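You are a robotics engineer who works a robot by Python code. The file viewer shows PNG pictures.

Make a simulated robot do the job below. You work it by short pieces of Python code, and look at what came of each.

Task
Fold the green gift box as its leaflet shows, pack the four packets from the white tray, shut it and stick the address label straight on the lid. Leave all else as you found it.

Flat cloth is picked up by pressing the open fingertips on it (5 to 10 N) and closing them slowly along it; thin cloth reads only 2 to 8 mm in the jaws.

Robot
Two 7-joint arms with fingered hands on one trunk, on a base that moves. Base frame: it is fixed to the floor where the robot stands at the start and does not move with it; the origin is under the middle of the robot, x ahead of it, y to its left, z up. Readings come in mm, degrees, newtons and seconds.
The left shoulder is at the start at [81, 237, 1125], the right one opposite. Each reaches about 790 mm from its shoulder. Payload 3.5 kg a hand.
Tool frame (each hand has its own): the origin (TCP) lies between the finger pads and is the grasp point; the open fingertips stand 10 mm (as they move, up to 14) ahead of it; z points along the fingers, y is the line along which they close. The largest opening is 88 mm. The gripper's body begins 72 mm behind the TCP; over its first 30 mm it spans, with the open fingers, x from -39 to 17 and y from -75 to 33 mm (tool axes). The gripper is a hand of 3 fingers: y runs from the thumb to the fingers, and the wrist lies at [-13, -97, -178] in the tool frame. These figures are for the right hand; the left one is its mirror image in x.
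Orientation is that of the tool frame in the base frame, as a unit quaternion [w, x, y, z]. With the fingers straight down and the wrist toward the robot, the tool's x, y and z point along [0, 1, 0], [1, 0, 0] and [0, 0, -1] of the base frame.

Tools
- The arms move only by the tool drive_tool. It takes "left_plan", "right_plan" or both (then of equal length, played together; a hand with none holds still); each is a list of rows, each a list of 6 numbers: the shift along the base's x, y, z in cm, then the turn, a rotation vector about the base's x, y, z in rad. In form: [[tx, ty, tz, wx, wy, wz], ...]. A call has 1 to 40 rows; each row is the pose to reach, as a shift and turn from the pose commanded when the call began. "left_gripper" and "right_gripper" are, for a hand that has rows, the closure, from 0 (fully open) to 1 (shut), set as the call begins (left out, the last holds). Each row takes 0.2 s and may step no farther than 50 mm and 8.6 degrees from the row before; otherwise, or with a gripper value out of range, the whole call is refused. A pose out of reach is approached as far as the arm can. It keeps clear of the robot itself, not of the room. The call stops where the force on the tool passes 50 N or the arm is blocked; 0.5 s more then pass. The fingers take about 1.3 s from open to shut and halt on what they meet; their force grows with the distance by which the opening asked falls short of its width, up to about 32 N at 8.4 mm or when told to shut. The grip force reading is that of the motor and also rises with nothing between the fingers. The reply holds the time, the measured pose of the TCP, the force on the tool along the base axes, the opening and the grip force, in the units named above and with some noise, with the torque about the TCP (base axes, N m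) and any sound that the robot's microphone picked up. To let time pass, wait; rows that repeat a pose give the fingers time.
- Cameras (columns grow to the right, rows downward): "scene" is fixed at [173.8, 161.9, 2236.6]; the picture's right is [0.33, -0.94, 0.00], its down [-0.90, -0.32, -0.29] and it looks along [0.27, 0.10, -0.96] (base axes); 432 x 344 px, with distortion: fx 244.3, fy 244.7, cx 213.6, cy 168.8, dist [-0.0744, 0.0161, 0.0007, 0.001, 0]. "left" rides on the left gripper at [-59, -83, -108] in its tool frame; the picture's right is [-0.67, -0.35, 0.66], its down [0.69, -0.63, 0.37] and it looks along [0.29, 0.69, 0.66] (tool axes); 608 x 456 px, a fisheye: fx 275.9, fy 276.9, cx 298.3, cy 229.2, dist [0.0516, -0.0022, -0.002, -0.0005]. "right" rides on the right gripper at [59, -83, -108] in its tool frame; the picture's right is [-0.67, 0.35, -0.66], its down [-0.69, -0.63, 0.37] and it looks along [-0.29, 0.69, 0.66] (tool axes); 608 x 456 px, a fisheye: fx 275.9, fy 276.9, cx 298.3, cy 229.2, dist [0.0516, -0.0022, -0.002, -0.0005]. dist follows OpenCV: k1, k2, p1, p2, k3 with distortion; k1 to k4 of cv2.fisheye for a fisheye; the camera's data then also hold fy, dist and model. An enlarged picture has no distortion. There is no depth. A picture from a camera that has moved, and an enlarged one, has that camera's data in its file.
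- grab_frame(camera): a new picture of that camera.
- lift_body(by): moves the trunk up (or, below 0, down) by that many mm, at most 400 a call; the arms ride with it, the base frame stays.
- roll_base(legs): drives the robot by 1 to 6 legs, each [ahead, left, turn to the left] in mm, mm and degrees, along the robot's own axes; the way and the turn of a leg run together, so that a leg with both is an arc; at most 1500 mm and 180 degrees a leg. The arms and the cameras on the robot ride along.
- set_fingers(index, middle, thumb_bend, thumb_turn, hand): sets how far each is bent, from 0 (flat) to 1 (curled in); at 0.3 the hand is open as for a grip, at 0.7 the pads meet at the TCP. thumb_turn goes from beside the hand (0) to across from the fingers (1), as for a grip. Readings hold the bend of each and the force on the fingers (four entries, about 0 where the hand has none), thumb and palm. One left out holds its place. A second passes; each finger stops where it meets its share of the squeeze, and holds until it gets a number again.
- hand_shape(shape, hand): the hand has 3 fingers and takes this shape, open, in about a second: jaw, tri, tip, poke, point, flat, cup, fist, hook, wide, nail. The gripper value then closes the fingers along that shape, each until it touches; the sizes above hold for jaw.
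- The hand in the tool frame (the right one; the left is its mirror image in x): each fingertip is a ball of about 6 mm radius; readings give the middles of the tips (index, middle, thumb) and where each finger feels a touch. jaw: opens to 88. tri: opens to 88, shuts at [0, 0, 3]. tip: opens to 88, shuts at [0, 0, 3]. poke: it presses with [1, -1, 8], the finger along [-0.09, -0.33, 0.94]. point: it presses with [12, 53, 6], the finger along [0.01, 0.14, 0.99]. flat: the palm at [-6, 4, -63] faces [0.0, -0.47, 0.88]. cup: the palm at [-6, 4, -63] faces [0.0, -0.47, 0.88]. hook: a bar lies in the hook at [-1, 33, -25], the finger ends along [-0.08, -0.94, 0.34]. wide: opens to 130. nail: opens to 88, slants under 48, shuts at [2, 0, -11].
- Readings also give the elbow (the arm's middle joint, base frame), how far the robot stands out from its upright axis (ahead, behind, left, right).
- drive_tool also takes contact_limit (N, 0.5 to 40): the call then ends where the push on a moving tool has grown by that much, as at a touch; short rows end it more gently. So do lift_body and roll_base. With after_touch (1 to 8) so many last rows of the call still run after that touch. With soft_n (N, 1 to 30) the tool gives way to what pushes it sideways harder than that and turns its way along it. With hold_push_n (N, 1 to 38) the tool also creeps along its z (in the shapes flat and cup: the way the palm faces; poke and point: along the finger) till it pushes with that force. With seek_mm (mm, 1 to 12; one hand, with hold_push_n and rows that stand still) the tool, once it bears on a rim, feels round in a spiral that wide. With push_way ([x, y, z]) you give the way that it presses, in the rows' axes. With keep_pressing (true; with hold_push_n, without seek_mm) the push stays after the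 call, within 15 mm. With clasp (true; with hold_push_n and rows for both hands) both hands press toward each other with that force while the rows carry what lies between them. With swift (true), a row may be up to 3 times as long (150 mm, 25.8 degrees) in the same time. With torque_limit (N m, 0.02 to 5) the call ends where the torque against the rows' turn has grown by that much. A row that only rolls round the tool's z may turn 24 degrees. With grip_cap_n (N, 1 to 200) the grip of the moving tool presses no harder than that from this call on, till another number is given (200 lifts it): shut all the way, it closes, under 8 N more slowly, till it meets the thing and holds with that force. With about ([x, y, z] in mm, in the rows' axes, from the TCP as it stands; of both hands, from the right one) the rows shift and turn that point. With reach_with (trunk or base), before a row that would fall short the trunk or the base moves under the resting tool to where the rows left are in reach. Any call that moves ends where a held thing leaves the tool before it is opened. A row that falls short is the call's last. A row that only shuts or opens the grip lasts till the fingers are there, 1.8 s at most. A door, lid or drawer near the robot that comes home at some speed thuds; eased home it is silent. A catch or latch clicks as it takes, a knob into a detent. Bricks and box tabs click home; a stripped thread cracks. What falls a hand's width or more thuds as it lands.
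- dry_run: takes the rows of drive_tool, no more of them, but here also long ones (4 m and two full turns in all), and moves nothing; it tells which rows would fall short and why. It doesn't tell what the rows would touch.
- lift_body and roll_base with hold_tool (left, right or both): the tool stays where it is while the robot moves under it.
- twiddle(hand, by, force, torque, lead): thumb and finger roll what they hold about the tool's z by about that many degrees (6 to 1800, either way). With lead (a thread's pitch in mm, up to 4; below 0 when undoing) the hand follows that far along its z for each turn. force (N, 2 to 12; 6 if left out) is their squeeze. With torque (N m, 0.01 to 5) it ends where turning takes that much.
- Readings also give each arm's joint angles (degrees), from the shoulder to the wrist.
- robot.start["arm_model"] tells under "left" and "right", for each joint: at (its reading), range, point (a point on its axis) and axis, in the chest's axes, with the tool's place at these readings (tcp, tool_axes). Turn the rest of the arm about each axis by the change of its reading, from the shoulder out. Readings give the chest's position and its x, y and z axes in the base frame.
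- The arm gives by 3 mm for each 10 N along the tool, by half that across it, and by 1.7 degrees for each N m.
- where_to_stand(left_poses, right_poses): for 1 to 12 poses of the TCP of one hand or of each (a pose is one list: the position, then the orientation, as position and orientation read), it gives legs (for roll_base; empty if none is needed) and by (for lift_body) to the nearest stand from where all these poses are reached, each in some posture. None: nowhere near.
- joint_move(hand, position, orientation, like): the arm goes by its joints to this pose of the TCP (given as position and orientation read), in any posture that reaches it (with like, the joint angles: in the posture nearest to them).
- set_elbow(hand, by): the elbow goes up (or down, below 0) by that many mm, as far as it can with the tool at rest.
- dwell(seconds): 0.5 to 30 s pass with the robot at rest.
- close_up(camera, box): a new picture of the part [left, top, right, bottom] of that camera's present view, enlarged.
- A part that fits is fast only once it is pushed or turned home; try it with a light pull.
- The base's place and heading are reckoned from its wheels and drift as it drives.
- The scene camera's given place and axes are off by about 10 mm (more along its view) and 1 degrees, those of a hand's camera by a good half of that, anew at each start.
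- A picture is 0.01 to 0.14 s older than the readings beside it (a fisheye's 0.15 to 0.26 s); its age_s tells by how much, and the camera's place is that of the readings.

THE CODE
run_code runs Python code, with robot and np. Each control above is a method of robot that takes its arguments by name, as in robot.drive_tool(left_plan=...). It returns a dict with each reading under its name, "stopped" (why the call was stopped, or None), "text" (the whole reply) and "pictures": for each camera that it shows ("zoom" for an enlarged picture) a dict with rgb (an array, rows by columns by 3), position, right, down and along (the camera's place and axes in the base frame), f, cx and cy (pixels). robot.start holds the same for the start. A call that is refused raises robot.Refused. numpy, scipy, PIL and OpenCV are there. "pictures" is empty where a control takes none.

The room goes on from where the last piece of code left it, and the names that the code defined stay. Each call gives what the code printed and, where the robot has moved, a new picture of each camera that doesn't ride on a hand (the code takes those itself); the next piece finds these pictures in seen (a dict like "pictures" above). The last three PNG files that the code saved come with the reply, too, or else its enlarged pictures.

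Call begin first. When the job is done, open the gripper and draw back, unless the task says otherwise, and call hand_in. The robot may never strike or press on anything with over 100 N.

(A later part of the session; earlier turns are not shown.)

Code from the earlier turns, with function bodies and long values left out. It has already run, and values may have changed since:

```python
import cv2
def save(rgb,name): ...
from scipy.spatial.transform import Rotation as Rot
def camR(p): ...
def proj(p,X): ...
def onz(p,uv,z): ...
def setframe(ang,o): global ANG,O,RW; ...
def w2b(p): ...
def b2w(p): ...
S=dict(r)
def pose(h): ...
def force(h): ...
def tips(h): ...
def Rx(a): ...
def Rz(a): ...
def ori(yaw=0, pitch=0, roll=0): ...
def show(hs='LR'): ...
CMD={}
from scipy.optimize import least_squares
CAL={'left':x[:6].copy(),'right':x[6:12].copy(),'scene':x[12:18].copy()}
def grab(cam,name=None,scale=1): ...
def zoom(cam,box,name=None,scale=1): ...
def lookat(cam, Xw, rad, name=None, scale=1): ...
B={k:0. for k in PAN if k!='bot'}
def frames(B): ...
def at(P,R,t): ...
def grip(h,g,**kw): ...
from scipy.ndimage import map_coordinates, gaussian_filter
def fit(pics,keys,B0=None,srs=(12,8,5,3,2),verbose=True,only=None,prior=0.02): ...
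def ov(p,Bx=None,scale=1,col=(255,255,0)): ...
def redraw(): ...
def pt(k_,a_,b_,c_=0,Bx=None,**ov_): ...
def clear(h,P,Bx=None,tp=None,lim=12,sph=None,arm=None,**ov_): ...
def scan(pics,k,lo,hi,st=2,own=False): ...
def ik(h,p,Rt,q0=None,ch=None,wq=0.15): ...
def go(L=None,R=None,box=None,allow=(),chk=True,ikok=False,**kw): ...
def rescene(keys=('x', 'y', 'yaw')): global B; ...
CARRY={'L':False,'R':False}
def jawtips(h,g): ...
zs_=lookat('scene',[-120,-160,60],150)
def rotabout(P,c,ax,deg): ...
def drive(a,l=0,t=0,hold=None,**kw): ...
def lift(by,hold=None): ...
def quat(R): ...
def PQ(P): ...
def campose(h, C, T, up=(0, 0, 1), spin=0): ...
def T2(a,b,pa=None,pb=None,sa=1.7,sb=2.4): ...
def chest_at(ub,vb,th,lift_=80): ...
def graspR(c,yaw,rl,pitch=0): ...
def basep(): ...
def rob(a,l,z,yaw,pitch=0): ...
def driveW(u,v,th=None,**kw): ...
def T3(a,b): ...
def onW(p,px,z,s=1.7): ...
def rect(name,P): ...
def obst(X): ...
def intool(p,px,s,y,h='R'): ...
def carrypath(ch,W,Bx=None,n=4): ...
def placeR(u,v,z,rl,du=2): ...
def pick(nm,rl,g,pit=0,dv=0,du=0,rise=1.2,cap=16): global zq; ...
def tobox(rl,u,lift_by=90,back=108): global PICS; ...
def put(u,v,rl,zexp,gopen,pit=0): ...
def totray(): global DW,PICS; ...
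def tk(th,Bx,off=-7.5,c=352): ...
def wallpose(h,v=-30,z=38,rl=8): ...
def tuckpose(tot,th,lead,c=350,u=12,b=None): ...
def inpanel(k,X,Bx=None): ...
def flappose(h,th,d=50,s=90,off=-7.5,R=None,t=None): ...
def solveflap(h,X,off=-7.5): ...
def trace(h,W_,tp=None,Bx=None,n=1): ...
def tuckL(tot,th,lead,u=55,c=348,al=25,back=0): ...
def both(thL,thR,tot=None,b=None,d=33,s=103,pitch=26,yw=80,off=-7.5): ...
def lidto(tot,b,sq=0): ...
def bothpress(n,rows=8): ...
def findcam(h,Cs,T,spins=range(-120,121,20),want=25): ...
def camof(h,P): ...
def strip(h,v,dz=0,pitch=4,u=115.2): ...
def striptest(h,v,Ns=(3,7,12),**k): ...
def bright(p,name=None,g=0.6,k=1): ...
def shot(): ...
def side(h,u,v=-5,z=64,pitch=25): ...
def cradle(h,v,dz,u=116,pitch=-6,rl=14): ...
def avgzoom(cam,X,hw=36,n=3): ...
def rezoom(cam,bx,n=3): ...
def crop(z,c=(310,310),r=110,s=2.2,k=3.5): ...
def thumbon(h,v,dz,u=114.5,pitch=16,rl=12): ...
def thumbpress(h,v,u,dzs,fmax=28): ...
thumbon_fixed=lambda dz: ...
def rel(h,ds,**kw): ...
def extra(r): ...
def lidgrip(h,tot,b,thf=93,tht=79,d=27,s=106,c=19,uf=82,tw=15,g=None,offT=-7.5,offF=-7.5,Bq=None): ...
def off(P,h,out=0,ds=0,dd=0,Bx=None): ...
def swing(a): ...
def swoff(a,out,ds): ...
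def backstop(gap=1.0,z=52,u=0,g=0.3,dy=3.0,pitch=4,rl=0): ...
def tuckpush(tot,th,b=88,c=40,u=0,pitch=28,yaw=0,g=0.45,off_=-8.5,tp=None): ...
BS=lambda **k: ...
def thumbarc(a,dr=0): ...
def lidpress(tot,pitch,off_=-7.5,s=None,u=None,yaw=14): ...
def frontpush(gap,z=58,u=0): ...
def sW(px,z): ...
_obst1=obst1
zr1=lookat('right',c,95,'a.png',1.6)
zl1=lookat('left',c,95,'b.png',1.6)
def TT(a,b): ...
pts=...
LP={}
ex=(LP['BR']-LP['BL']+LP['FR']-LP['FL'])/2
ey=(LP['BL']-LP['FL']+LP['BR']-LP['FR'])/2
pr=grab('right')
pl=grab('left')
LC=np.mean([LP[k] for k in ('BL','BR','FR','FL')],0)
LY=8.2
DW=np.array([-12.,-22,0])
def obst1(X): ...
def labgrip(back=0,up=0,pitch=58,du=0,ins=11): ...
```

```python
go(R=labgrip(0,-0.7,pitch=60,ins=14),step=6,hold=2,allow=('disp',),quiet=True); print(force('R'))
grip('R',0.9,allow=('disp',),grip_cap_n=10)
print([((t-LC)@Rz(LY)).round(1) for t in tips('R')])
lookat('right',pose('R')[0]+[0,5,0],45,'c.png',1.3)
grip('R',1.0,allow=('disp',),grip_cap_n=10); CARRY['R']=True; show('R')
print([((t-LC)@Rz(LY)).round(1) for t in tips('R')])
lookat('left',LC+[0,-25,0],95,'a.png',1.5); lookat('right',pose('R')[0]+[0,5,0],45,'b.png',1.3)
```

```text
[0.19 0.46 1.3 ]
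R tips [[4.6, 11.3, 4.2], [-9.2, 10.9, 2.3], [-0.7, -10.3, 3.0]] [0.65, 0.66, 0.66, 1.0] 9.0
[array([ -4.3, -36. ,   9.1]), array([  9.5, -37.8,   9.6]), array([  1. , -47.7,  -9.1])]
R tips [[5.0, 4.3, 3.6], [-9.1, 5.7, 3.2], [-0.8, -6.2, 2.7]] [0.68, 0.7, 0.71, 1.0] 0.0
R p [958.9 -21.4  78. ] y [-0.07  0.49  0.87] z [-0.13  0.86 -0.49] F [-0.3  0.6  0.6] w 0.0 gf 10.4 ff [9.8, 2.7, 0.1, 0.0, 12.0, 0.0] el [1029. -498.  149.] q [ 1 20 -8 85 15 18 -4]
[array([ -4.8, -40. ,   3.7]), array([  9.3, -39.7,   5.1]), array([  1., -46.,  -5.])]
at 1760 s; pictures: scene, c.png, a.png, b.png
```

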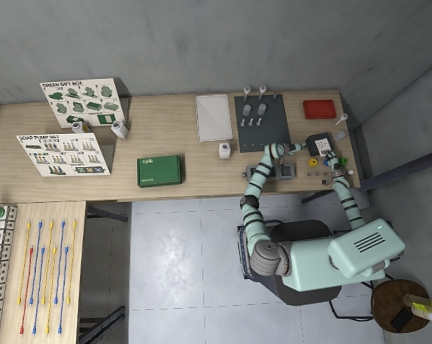

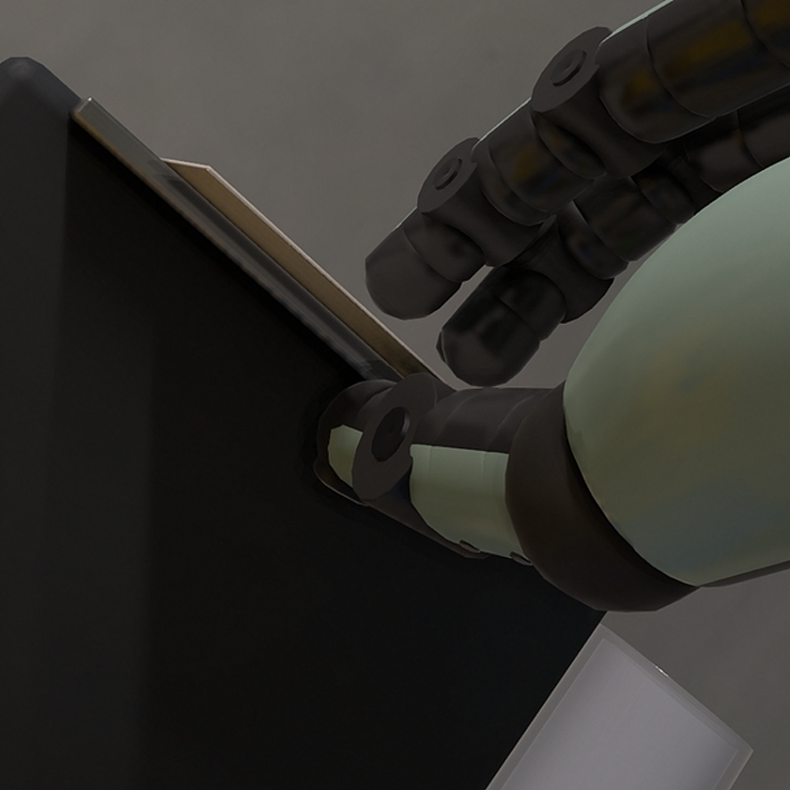

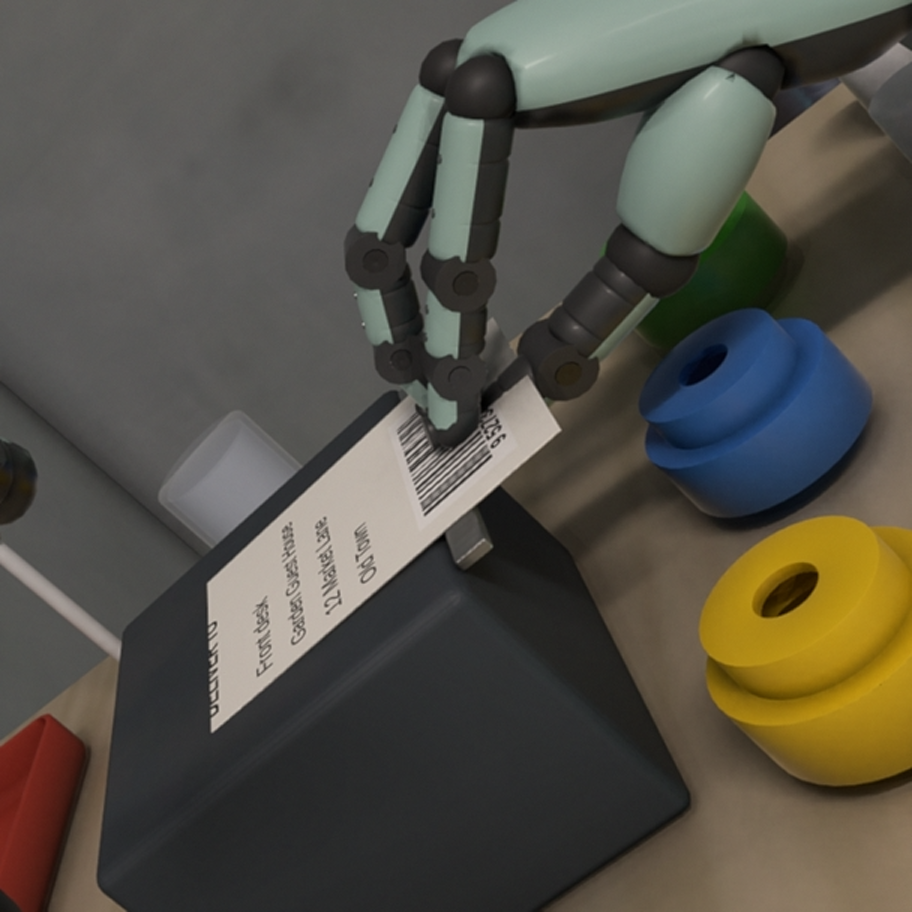

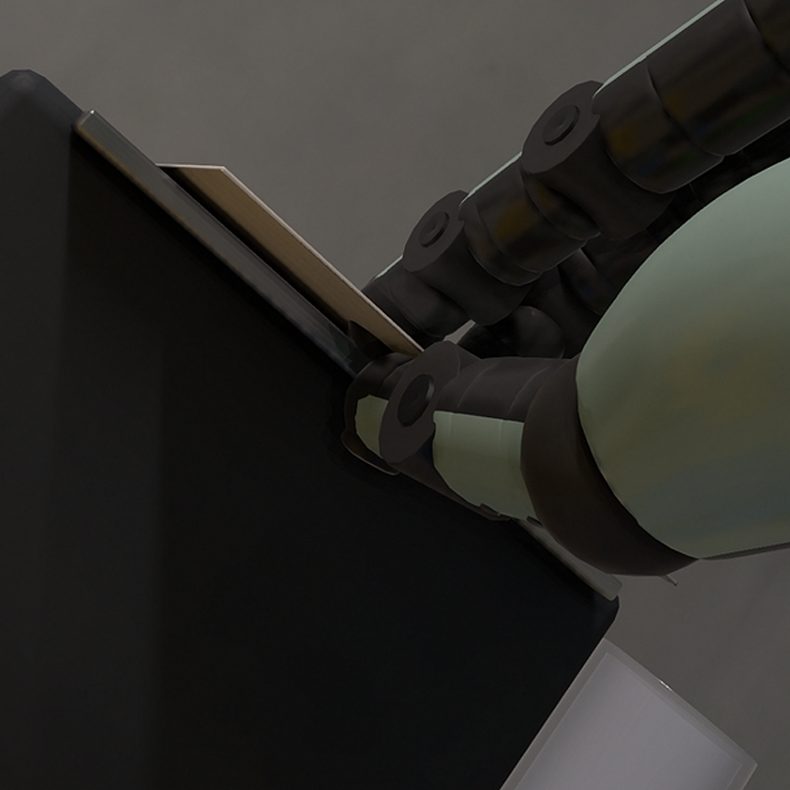

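```python
P0=CMD.get('R',pose('R'))
go(R=(P0[0]+[0,0,1.5],P0[1]),gR=1.0,grip_cap_n=5,hold=4,allow=('disp',),quiet=True); print(force('R'),S['right_finger forces'],S['right_fingertips'])
for dz in (5,10,16,24):
    r=go(R=(P0[0]+Rz(LY)@[0,-0.0,dz],P0[1]),step=2,hold=3,allow=('disp',),quiet=True)
    F=RW.T@np.array(S['right_mean force']); print(dz,F.round(1),S['right_finger forces'],S['right_fingertips'])
    if np.linalg.norm(F)>5: break
lookat('left',LC+[0,-25,10],95,'a.png',1.5); lookat('right',pose('R')[0]+[0,5,0],55,'b.png',1.3)
```

```text
[0.13 0.05 1.3 ] [8.3, 0.4, 0.0, 0.0, 8.2, 0.0] [[4.9, 2.7, 5.1], [-8.6, 4.7, 2.7], [-0.2, -8.8, 3.1]]
5 [-0.2 -0.   1.1] [8.2, 0.2, 0.0, 0.0, 7.1, 0.0] [[4.9, 2.7, 5.1], [-9.8, 4.8, 2.1], [-0.2, -8.8, 3.1]]
10 [-0.2  0.3  0.6] [6.8, 0.1, 0.1, 0.0, 6.0, 0.0] [[4.9, 2.7, 5.1], [-9.8, 4.8, 2.1], [0.1, -7.3, 1.8]]
16 [0.1 0.1 0.7] [5.9, 0.3, 0.0, 0.0, 5.3, 0.0] [[5.5, 3.5, 4.3], [-9.8, 4.8, 2.1], [0.0, -5.7, 2.5]]
24 [-0.  -0.2 -0. ] [3.5, 0.5, 0.1, 0.0, 3.8, 0.1] [[4.8, 2.8, 4.0], [-9.8, 4.8, 2.1], [0.3, -5.7, 1.5]]
at 1766 s; pictures: scene, a.png, b.png
```

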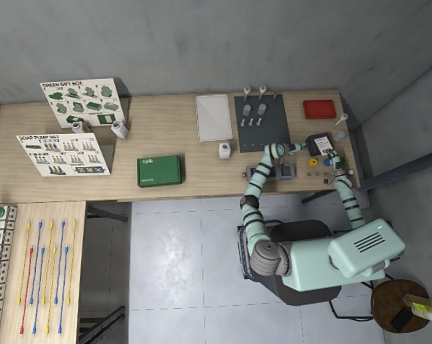

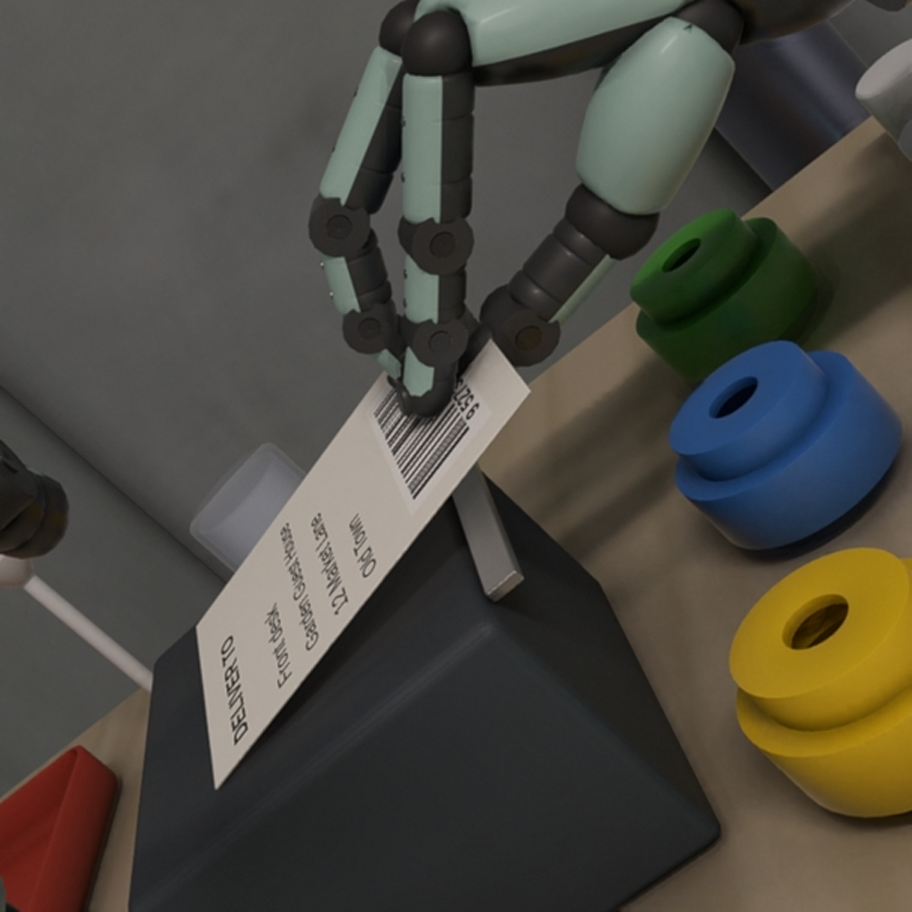

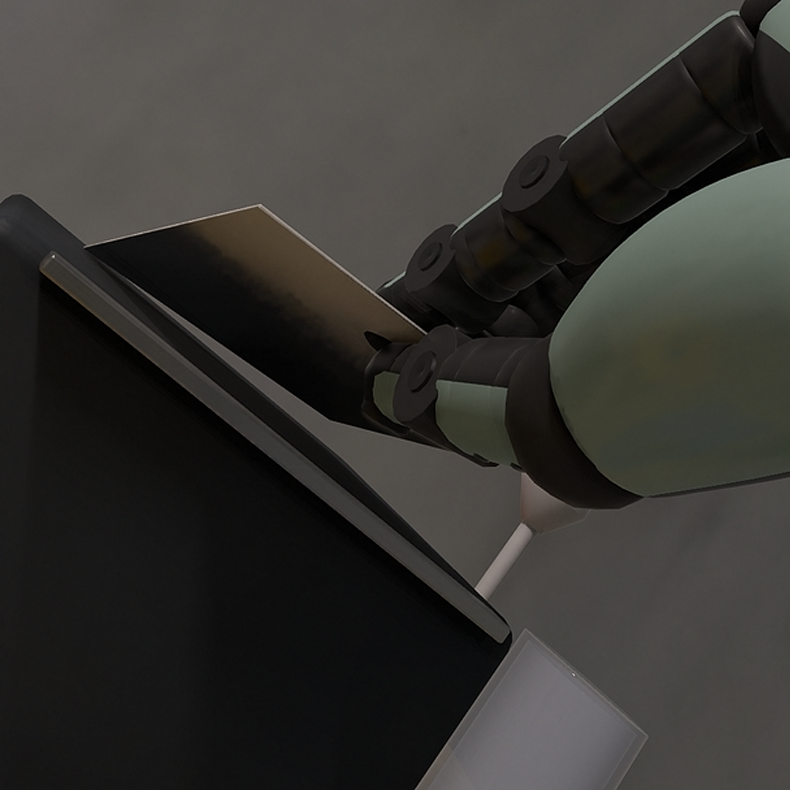

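```python
go(R=[(P0[0]+[0,0,45],P0[1]),(P0[0]+Rz(LY)@[0,-15,85],P0[1])],step=4,hold=4,allow=('disp',),quiet=True); show('R'); print(S['right_fingertips'])
c=pose('R')[0]+pose('R')[1]@[0,0,45]
zl2=lookat('left',c,85,'a.png',1.5); zr2=lookat('right',c,80,'b.png',1.5)
zs2=zoom('scene',[290,112,368,182],None,1); save(cv2.resize(zs2['rgb'],None,fx=2.4,fy=2.4,interpolation=cv2.INTER_CUBIC),'c.png')
```

```text
R p [961.2 -37.2 161.8] y [-0.07  0.49  0.87] z [-0.12  0.86 -0.5 ] F [-0.1  1.  -0.2] w 0.0 gf 4.9 ff [2.9, 1.4, 0.0, 0.1, 4.5, 0.0] el [1031. -522.  149.] q [ -3  20  -2 105  21  -2   1]
[[4.1, 2.2, 4.6], [-8.7, 5.0, 1.7], [0.3, -5.7, 1.5]]
at 1770 s; pictures: scene, a.png, b.png, c.png
```

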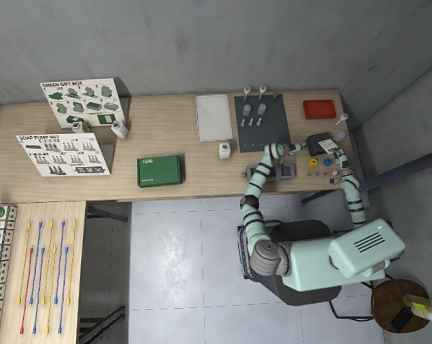

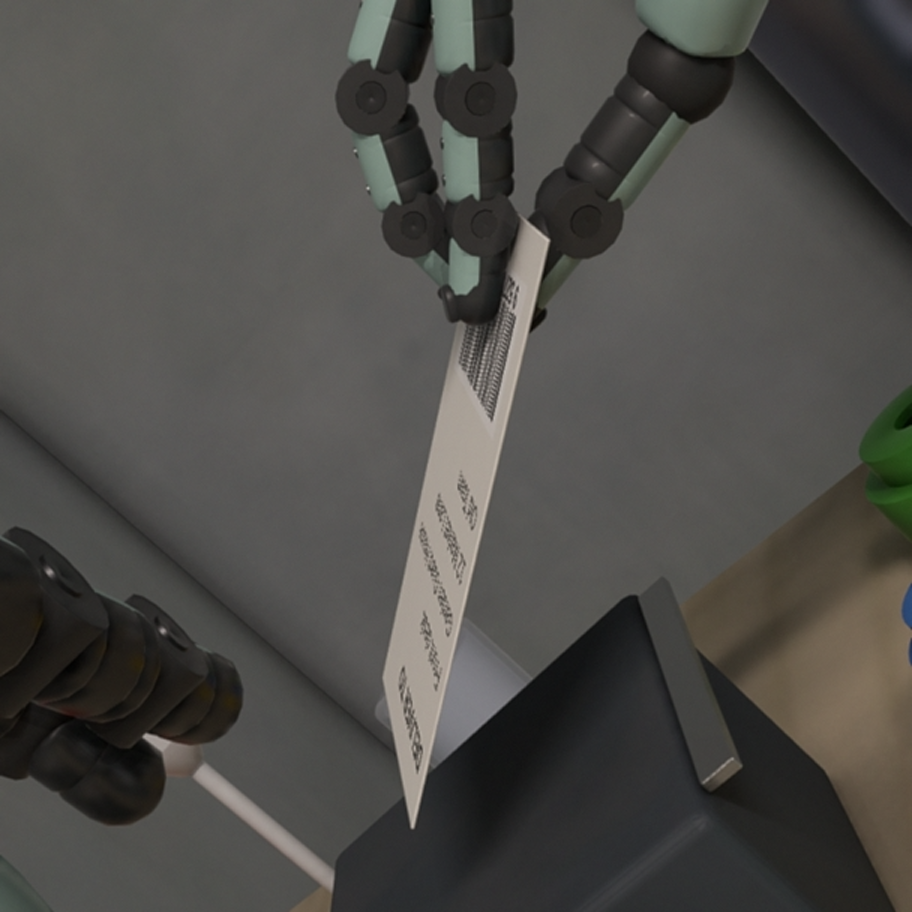

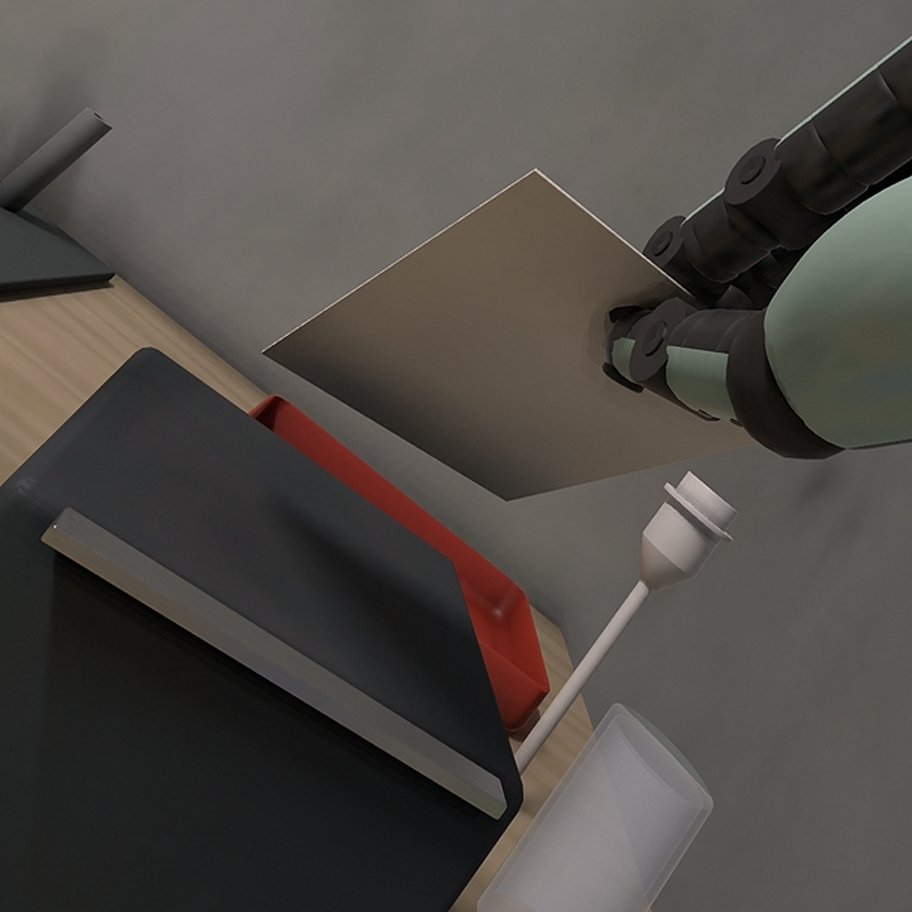

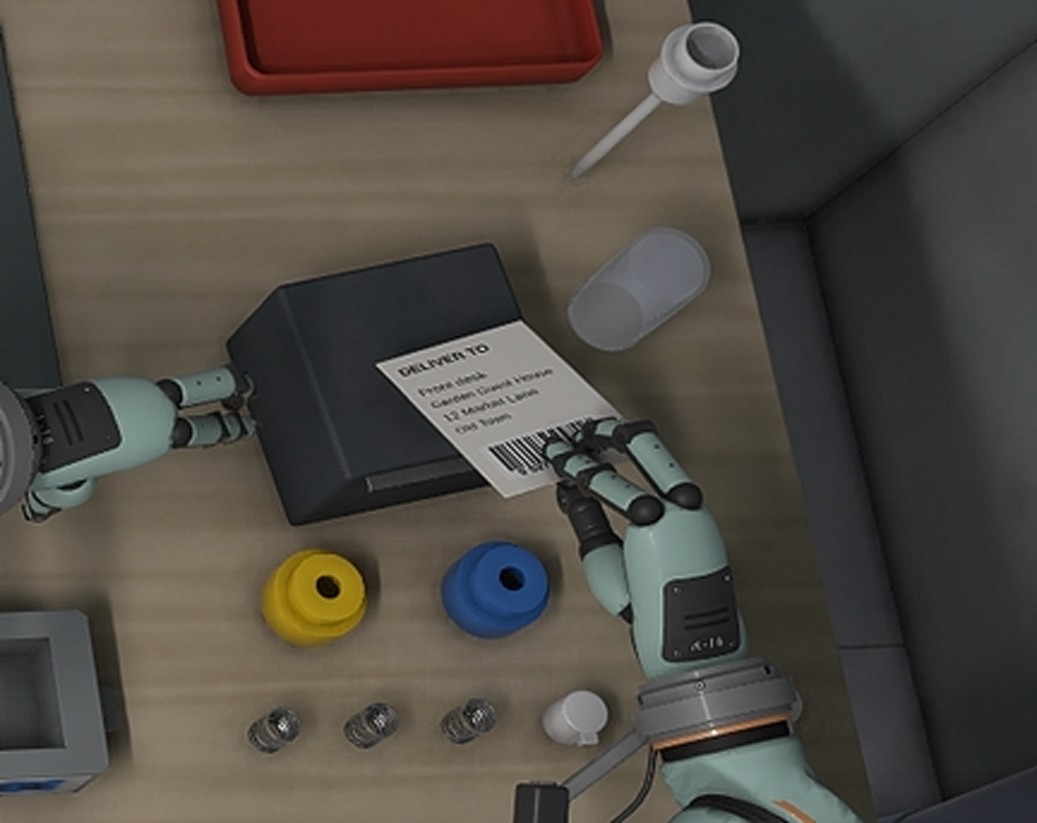

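```python
LW,LL=76.3,114.0
LCOR={'BL':np.array([-LW/2,LL/2,0]),'BR':np.array([LW/2,LL/2,0]),'FR':np.array([LW/2,-LL/2,0]),'FL':np.array([-LW/2,-LL/2,0])}
def fitlab(obs,x0):
    # obs: (pic,scale,{corner:px})
    def f(x):
        R=Rot.from_rotvec(x[3:]).as_matrix(); out=[]
        for p,s,d in obs:
            for k,q in d.items():
                X=x[:3]+R@LCOR[k]; ppm=p['f']/np.linalg.norm(w2b(X)-p['position']); out+=list((proj(p,w2b(X))[0]-((np.array(q)+.5)/s-.5))/ppm)
        return np.array(out)
    so=least_squares(f,np.r_[x0[0],Rot.from_matrix(x0[1]).as_rotvec()]); print('res',np.abs(so.fun).max().round(2)); return so.x[:3],Rot.from_rotvec(so.x[3:]).as_matrix()
PR=pose('R'); x0=(PR[0]+PR[1]@[0,0,45],Rz(LY)@Rx(-30))
LB=fitlab([(zl2,1.5,{'FL':(550,238),'BL':(413,828),'BR':(385,677)}),(zr2,1.5,{'FL':(534,170),'BL':(262,352),'BR':(508,500)})],x0)
def intoolP(L,P): return P[1].T@(L[0]-P[0]),P[1].T@L[1]
LT_=intoolP(LB,PR); print(LT_[0].round(1),LT_[1].round(3))
LB2=fitlab([(zr2,1.5,{'FL':(534,170),'BL':(262,352),'BR':(508,500)})],LB); print(intoolP(LB2,PR)[0].round(1),intoolP(LB2,PR)[1].round(3))
print([(LB[1].T@(t-LB[0])).round(1) for t in tips('R')])
go(L=[(np.array([680,-70,220.]),ori(-60,25)),rob(400,190,260,-45,20)],R=[(PR[0]+[0,-20,70],PR[1]),(np.array([935,-80,250.]),ori(10,60))],step=15,hold=1,gL=0.3)
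driveW(-90,-555)
```

```text
res 1.04
[-0.1 -2.5 45.7] [[-0.99  0.01  0.1 ]
 [ 0.1  -0.05  0.99]
 [ 0.02  1.    0.05]]
res 0.0
[-0.2 -1.9 44.6] [[-0.99  0.01  0.1 ]
 [ 0.1  -0.05  0.99]
 [ 0.02  1.    0.05]]
[array([ -4.5, -41.2,   3.1]), array([  8.5, -44.4,   4.5]), array([ -1.5, -43.9,  -5.3])]
L p [ 490.7 -160.5  260.7] y [0.64 0.69 0.34] z [ 0.23  0.25 -0.94] F [0.3 1.3 0.2] w 62.7 gf 0.0 ff [0.0, 0.0, 0.1, 0.0, 0.1, 0.0] el [ 229. -457.  247.] q [  15   49   -5  133 -139   79  159]
R p [937.3 -79.1 248.5] y [-0.08  0.49  0.87] z [-0.15  0.86 -0.49] F [-0.4  0.3 -0.3] w 0.0 gf 5.2 ff [2.9, 1.0, 0.1, 0.1, 4.0, 0.1] el [1020. -543.  144.] q [ -6  18   2 127  24 -24   8]
base (array([ -86.19, -561.93]), 1.8499999999999979)
at 1780 s; pictures: scene
```

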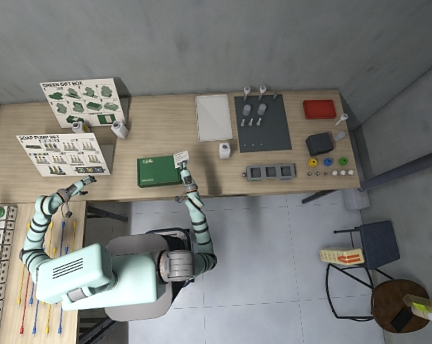

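```python
DW=np.array([0.,0,0])
PLv=(np.array([-150,-10,185.]),ori(-82,12))
go(L=[(np.array([-210,-90,240.]),ori(-65,20)),PLv],R=(np.array([40,-130,175.]),ori(2,70)),gL=0.3,step=20,hold=4)
B.update(b=90,f=90,lid=90,tuck=90,lL=88,lR=88)
PICS=[lookat('scene',np.array([0,-50,70]),200),grab('left'),grab('right')]
Bs=fit(PICS[:1],['x','y','yaw'],srs=(6,4,3,2),prior=0.05)
for k,r_ in (('x',(-30,30,2)),('y',(-85,-20,2)),('yaw',(-3,7,1)),('x',(-30,30,2))): scan(PICS[1:],k,*r_)
rescene(); redraw(); print({k:round(B[k],1) for k in ('x','y','yaw')})
```

```text
L p [-152.5   -9.7  185. ] y [0.97 0.14 0.21] z [ 0.21  0.03 -0.98] F [-0.1  0.6  0.1] w 62.7 gf 0.0 ff [0.0, 0.0, 0.1, 0.0, 0.0, 0.0] el [-408. -275.  307.] q [  57   27  -35   64 -114   83  100]
R p [  38.  -128.1  173.5] y [-0.01  0.34  0.94] z [-0.04  0.94 -0.34] F [ 0.5 -0.2 -0.3] w 0.0 gf 4.9 ff [3.1, 1.1, 0.0, 0.0, 4.4, 0.0] el [ 204. -576.  134.] q [-10  13 -30 114 -97 -35 114]
{'x': -1.0, 'y': -51.4, 'yaw': 3.2} n 546 med 0.89
 scan x 12.0 151.0 med 84.4
 scan y -49.0 153.2 med 90.5
 scan yaw 2.0 150.5 med 134.4
 scan x 12.0 150.5 med 79.5
{'x': 11.7, 'y': -51.2, 'yaw': 1.1} n 661 med 0.7
{'x': 10.5, 'y': -50.7, 'yaw': 3.1} n 389 med 0.77
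scene shift [ 1.23 -0.47  0.  ] -2.035703266246965
{'x': 11.7, 'y': -51.2, 'yaw': 1.1}
at 1785 s; pictures: scene, a.png, b.png, c.png
```

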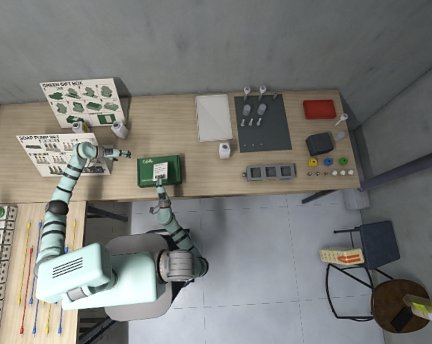

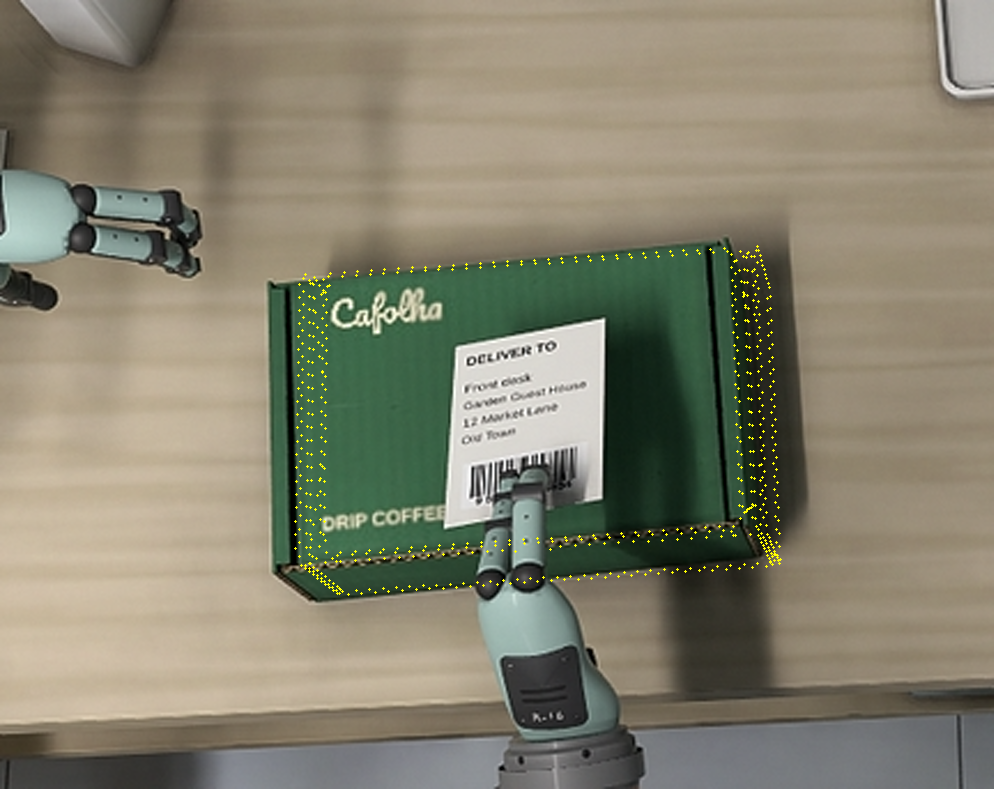

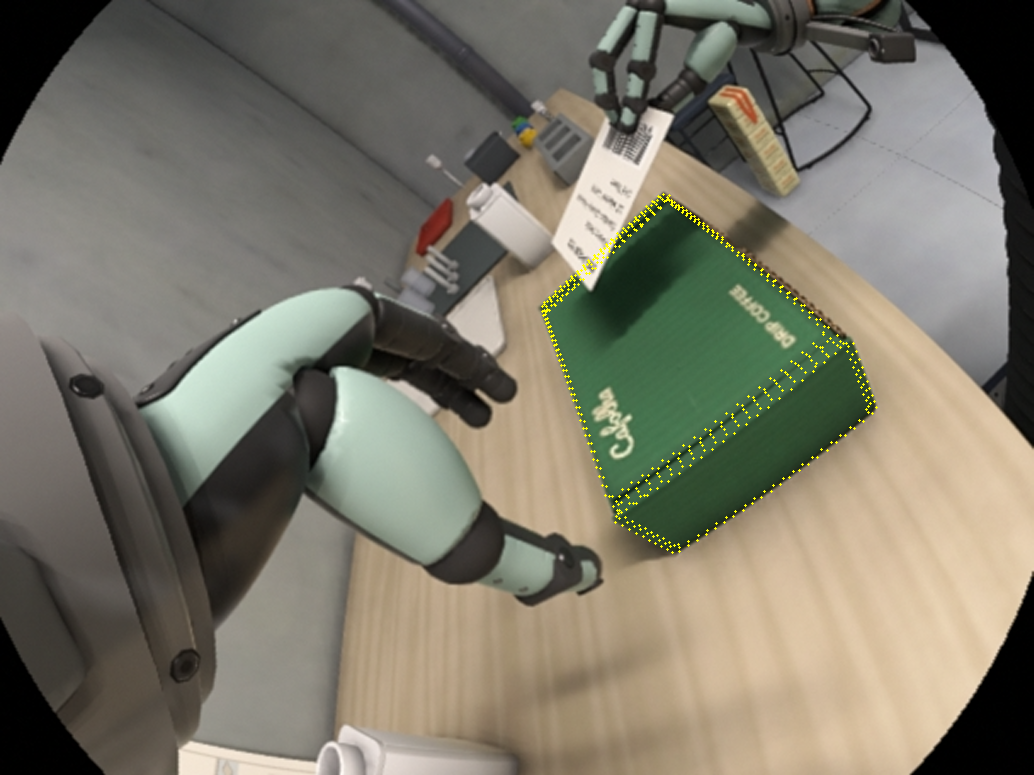

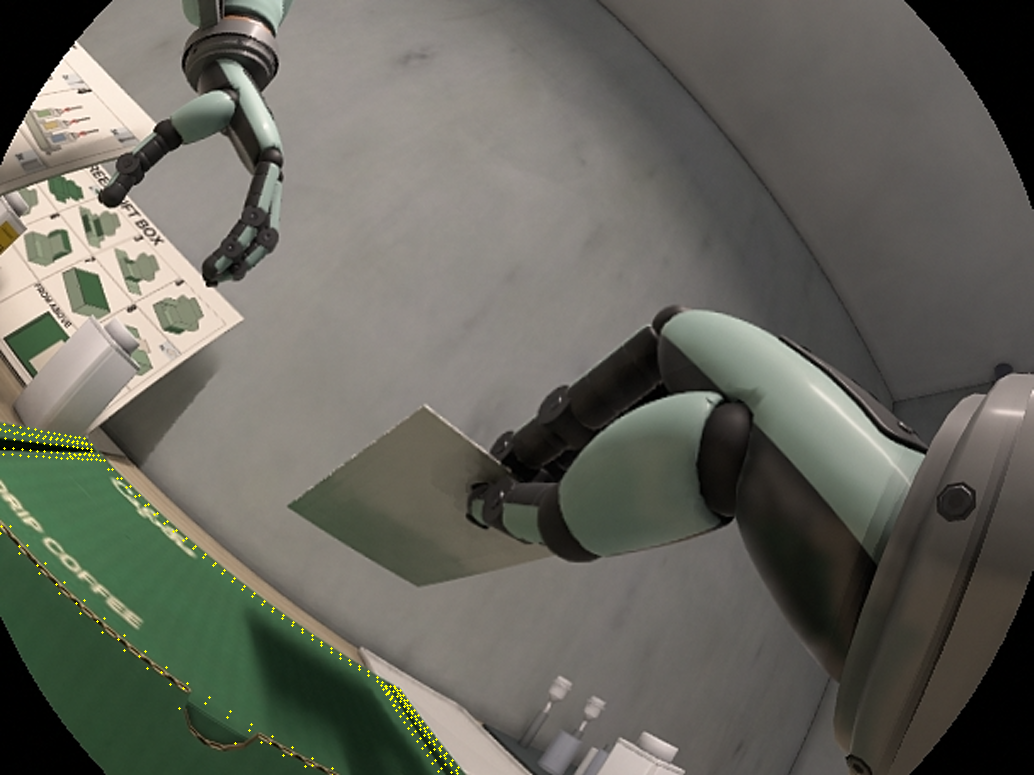

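```python
ps=lookat('scene',np.array([0,-50,70]),170)
Bs=fit([ps],['x','y','yaw'],B0={**B,'x':0.3,'yaw':3},srs=(5,4,3,2),prior=0.05); d=np.array([B['x']-Bs['x'],B['y']-Bs['y'],0]); print(d)
CAL['scene'][:3]+=camR(ps).T@(RW@d); DW=np.array([12.,0,0])
def labedge(pics,L0,srs=(4,2.5,1.5),dof=6,verbose=True):
    E=[('BL','BR'),('BR','FR'),('FR','FL'),('FL','BL')]; Pm=[];Dm=[]
    for a,b in E:
        for t in np.linspace(0.05,0.95,28): Pm.append(LCOR[a]+(LCOR[b]-LCOR[a])*t); Dm.append((LCOR[b]-LCOR[a])/np.linalg.norm(LCOR[b]-LCOR[a]))
    Pm=np.array(Pm);Dm=np.array(Dm); L=L0
    def mk(x):
        if dof==3: return L0[0]+[x[0],x[1],0],Rz(x[2])@L0[1]
        return L0[0]+x[:3],Rot.from_rotvec(np.radians(x[3:])).as_matrix()@L0[1]
    x=np.zeros(dof)
    for sr in srs:
        M=[]
        for p in pics:
            I=gaussian_filter(p['rgb'][...,0].astype(float),0.8); X=Pm@L[1].T+L[0]; uv=proj(p,w2b(X)); t=proj(p,w2b(X+Dm@L[1].T))-uv; t/=np.linalg.norm(t,axis=1,keepdims=True); n=np.c_[-t[:,1],t[:,0]]
            c=proj(p,w2b(L[0]))[0]; n*=np.sign(((uv-c)*n).sum(1))[:,None]; ppm=p['f']/np.linalg.norm(w2b(X)-p['position'],axis=1)
            ss=np.linspace(-1,1,61)[None]*(sr*ppm)[:,None]; sm=lambda o:map_coordinates(I,[(uv[:,None]+n[:,None]*(ss+o)[...,None])[...,1],(uv[:,None]+n[:,None]*(ss+o)[...,None])[...,0]],order=1,mode='nearest')
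            g=(sm(-1)-sm(1))*(sm(-3)>110); j=g.argmax(1); ok=(g.max(1)>18)&(j>0)&(j<60)
            M.append((p,np.where(ok)[0],(uv+n*ss[np.arange(len(j)),j][:,None])[ok],n[ok],ppm[ok]))
        def rs(x):
            Lq=mk(x); return np.concatenate([x*0.02]+[((proj(p,w2b(Pm[i]@Lq[1].T+Lq[0]))-q)*n).sum(1)/pp for p,i,q,n,pp in M])
        so=least_squares(rs,x,loss='cauchy',f_scale=0.5); x=so.x; L=mk(x)
    if verbose: print('label fit',x.round(1),'n',[len(m[1]) for m in M],'med',np.median(abs(so.fun)).round(2))
    return L
def labof(P): return P[0]+P[1]@LT_[0],P[1]@LT_[1]
def drawlab(p,L,name,s=1.5):
    im=cv2.resize(p['rgb'],None,fx=s,fy=s,interpolation=cv2.INTER_CUBIC)
    for a,b in [('BL','BR'),('BR','FR'),('FR','FL'),('FL','BL')]:
        for t in np.linspace(0,1,15):
            q=(proj(p,w2b(L[0]+L[1]@(LCOR[a]+(LCOR[b]-LCOR[a])*t)))[0]+.5)*s-.5; cv2.circle(im,(int(round(q[0])),int(round(q[1]))),1,(255,0,0),-1)
    save(im,name)
def labrel(L,Bx=None):
    R,t=frames(Bx or B)['bot']; Q=R.T@L[1]; c=R.T@(L[0]-t)+[0,0,1.5]
    print('centre',c.round(1),'yaw(x edge)',np.degrees(np.arctan2(Q[1,0],Q[0,0])).round(1),'yaw(y edge)',np.degrees(np.arctan2(-Q[0,1],Q[1,1])).round(1),{k:(c+Q@v).round(1).tolist() for k,v in LCOR.items()})
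L0=labof(pose('R')); zl=lookat('left',L0[0],80); zr=lookat('right',L0[0],80)
L1=labedge([zl],L0); labrel(L0); labrel(L1); drawlab(zl,L1,'a.png'); drawlab(zr,L1,'b.png')
```

```text
{'x': 0.5, 'y': -52.0, 'yaw': 3.2} n 517 med 0.78
[11.19  0.81  0.  ]
label fit [ 1.9 -0.5  0.2 -0.9 -1.5 -0.5] n [91] med 0.07
centre [ 24.1 -35.3 155.6] yaw(x edge) 3.9 yaw(y edge) 1.8 {'BL': [-15.5, 14.6, 130.1], 'BR': [60.4, 19.8, 136.7], 'FR': [63.7, -85.2, 181.0], 'FL': [-12.1, -90.4, 174.4]}
centre [ 26.  -35.8 155.8] yaw(x edge) 3.5 yaw(y edge) 0.7 {'BL': [-12.5, 14.0, 128.6], 'BR': [63.2, 18.7, 137.1], 'FR': [64.5, -85.6, 183.0], 'FL': [-11.2, -90.3, 174.6]}
at 1785 s; pictures: a.png, b.png
```

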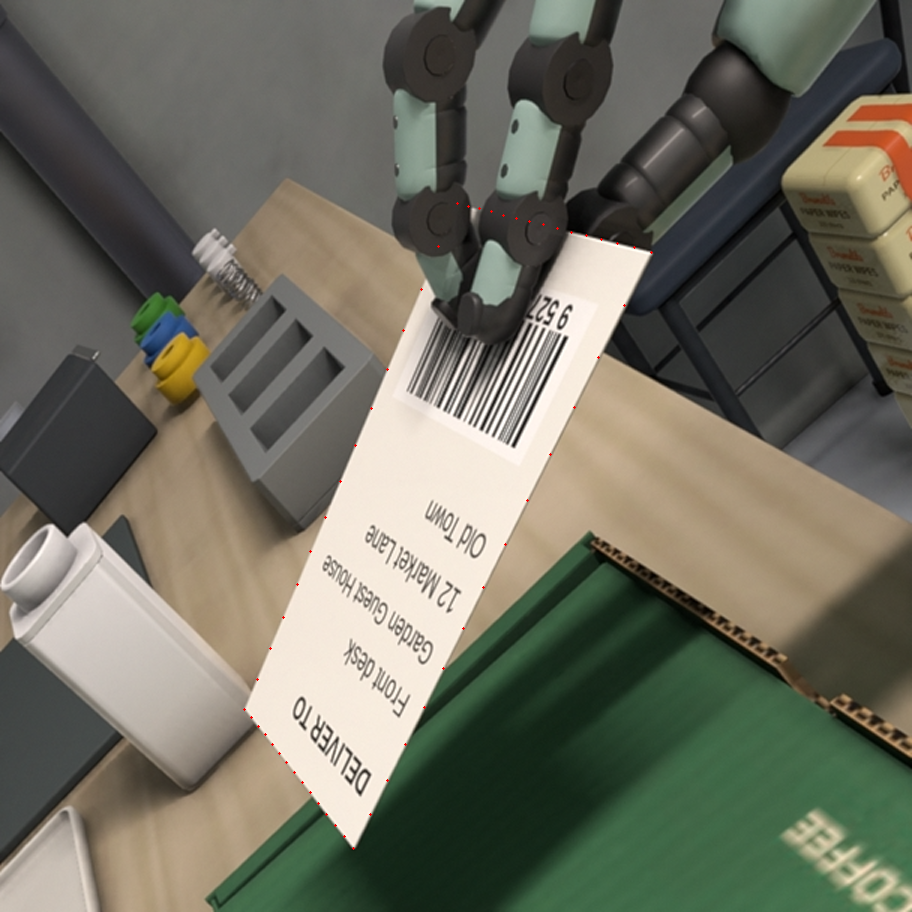

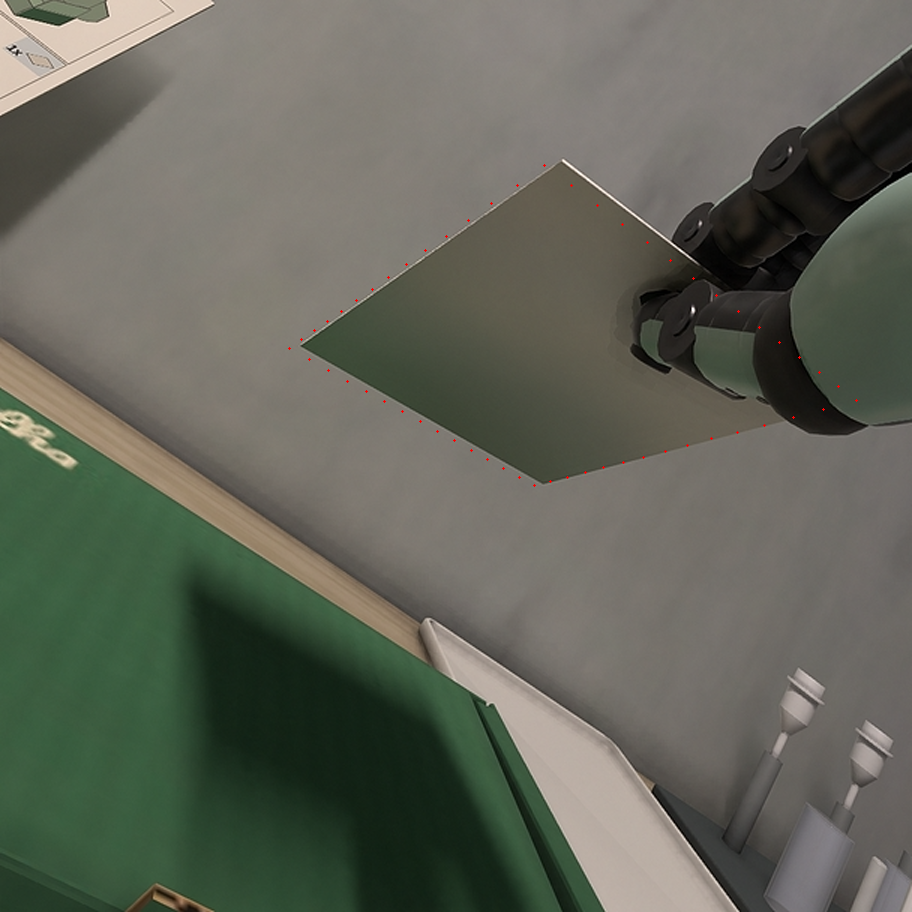

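```python
LT_=intoolP(L1,pose('R'))
TGT=dict(u=21,v=0.5,yaw=0)
def labtarget(tilt,dz,lead=0):
    Rb,tb=frames(B)['bot']; RL_=Rb@Rz(TGT['yaw'])@Rx(-tilt); far=pt('bot',TGT['u'],TGT['v']+LL/2,74.7+dz); c=far-RL_@[0,LL/2,0]
    Rt=RL_@LT_[1].T; P=(c-Rt@LT_[0],Rt)
    if lead: P=rotabout(P,P[0]+P[1]@[0,-1,3],Rb[:,0],-lead)
    return P
for a in ((17,10),(17,0),(13,0),(10,0,5),(8,0,10),(7,0,14)):
    P=labtarget(*a); q,e,er,J=ik('R',*P,None); print(a,P[0].round(),P[1][:,2].round(2),q.round(),round(e),clear('R',P,arm=J,lim=25))
go(R=[labtarget(17,40),labtarget(17,10)],step=8,hold=4)
def look():
    global zl,zs_,pl_
    L0=labof(pose('R')); zl=lookat('left',L0[0],80); pl_=grab('left'); zs_=lookat('scene',np.array([B['x'],B['y'],70]),150)
    Bl=fit([pl_],['x','y','yaw'],srs=(3,2,1.5),prior=0.05); Bs=fit([zs_],['x','y','yaw'],B0={**B,'yaw':B['yaw']+2},srs=(3,2,1.5),prior=0.05)
    La=labedge([zl],L0); labrel(La,Bl)
    Ls=(frames(Bs)['bot'][0]@frames(Bl)['bot'][0].T@(La[0]-frames(Bl)['bot'][1])+frames(Bs)['bot'][1],frames(Bs)['bot'][0]@frames(Bl)['bot'][0].T@La[1])
    Lb=labedge([zs_],Ls,dof=3); labrel(Lb,Bs)
    drawlab(zl,La,'a.png'); drawlab(zs_,Lb,'b.png',2.3); return La,Bl,Lb,Bs
La,Bl,Lb,Bs=look()
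```

```text
(17, 10) [ 32. -91. 116.] [-0.02  0.97 -0.23] [   1.   11.  -34.   88. -107.  -59.  149.] 0 {'f:th': 23, 'lid:th': 23, 'tuck:th': 23, 'f:thb': 24}
(17, 0) [ 32. -91. 106.] [-0.02  0.97 -0.23] [   1.   11.  -35.   85. -107.  -60.  151.] 0 {'f:th': 13, 'lid:th': 13, 'tuck:th': 13, 'f:thb': 15, 'lid:thT': 15, 'lid:thb': 17, 'tuck:thb': 17, 'tuck:thT': 21, 'f:thT': 23}
(13, 0) [ 32. -93.  99.] [-0.02  0.99 -0.16] [   3.   10.  -36.   79. -109.  -68.  159.] 0 {'f:th': 4, 'lid:th': 4, 'tuck:th': 4, 'lid:thT': 7, 'f:thb': 9, 'lid:thb': 11, 'tuck:thb': 11, 'tuck:thT': 15, 'f:thT': 17, 'lid:ixT': 19, 'lid:midT': 20}
(10, 0, 5) [ 32. -94.  94.] [-0.02  0.98 -0.19] [   2.   10.  -36.   80. -109.  -66.  157.] 0 {'f:th': 0, 'lid:th': 1, 'tuck:th': 1, 'lid:thT': 3, 'f:thb': 8, 'lid:thb': 11, 'tuck:thT': 11, 'tuck:thb': 11, 'f:thT': 13, 'lid:ixT': 14, 'lid:midT': 15, 'lid:ix': 23}
(8, 0, 10) [ 32. -94.  91.] [-0.02  0.97 -0.25] [   1.   10.  -35.   83. -107.  -62.  153.] 0 {'f:th': -1, 'lid:th': -1, 'tuck:th': -1, 'lid:thT': 0, 'f:thb': 9, 'tuck:thT': 9, 'lid:ixT': 10, 'f:thT': 11, 'lid:midT': 12, 'lid:thb': 12, 'tuck:thb': 12, 'lid:ix': 20, 'lid:mid': 24}
(7, 0, 14) [ 32. -94.  89.] [-0.02  0.96 -0.3 ] [  -0.   10.  -34.   86. -106.  -57.  148.] 0 {'f:th': -1, 'lid:th': -1, 'tuck:th': -1, 'lid:thT': 0, 'lid:ixT': 8, 'tuck:thT': 8, 'f:thb': 10, 'lid:midT': 10, 'f:thT': 11, 'lid:thb': 12, 'tuck:thb': 12, 'lid:ix': 19, 'lid:mid': 23}
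R p [ 31.1 -92.8 116.7] y [0.11 0.23 0.97] z [-0.01  0.97 -0.23] F [-0.4 -0.5  0.8] w 0.0 gf 5.2 ff [3.1, 1.1, 0.0, 0.0, 4.3, 0.1] el [ 201. -514.  133.] q [   1   12  -36   89 -104  -60  147]
{'x': 11.1, 'y': -51.7, 'yaw': 1.1} n 383 med 0.68
{'x': 11.9, 'y': -51.0, 'yaw': 3.1} n 502 med 0.72
label fit [-1.9  0.4 -1.   0.1  0.   0.1] n [91] med 0.05
centre [ 19.3   2.1 102.6] yaw(x edge) -0.1 yaw(y edge) -0.2 {'BL': [-18.7, 56.6, 85.6], 'BR': [57.6, 56.5, 85.9], 'FR': [57.3, -52.4, 119.6], 'FL': [-19.0, -52.3, 119.2]}
label fit [-0.1 -0.2 -0.2] n [96] med 0.15
centre [ 19.2   1.9 102.6] yaw(x edge) -0.2 yaw(y edge) -0.3 {'BL': [-18.7, 56.5, 85.6], 'BR': [57.6, 56.2, 85.9], 'FR': [57.0, -52.7, 119.6], 'FL': [-19.3, -52.4, 119.2]}
at 1788 s; pictures: scene, a.png, b.png
```

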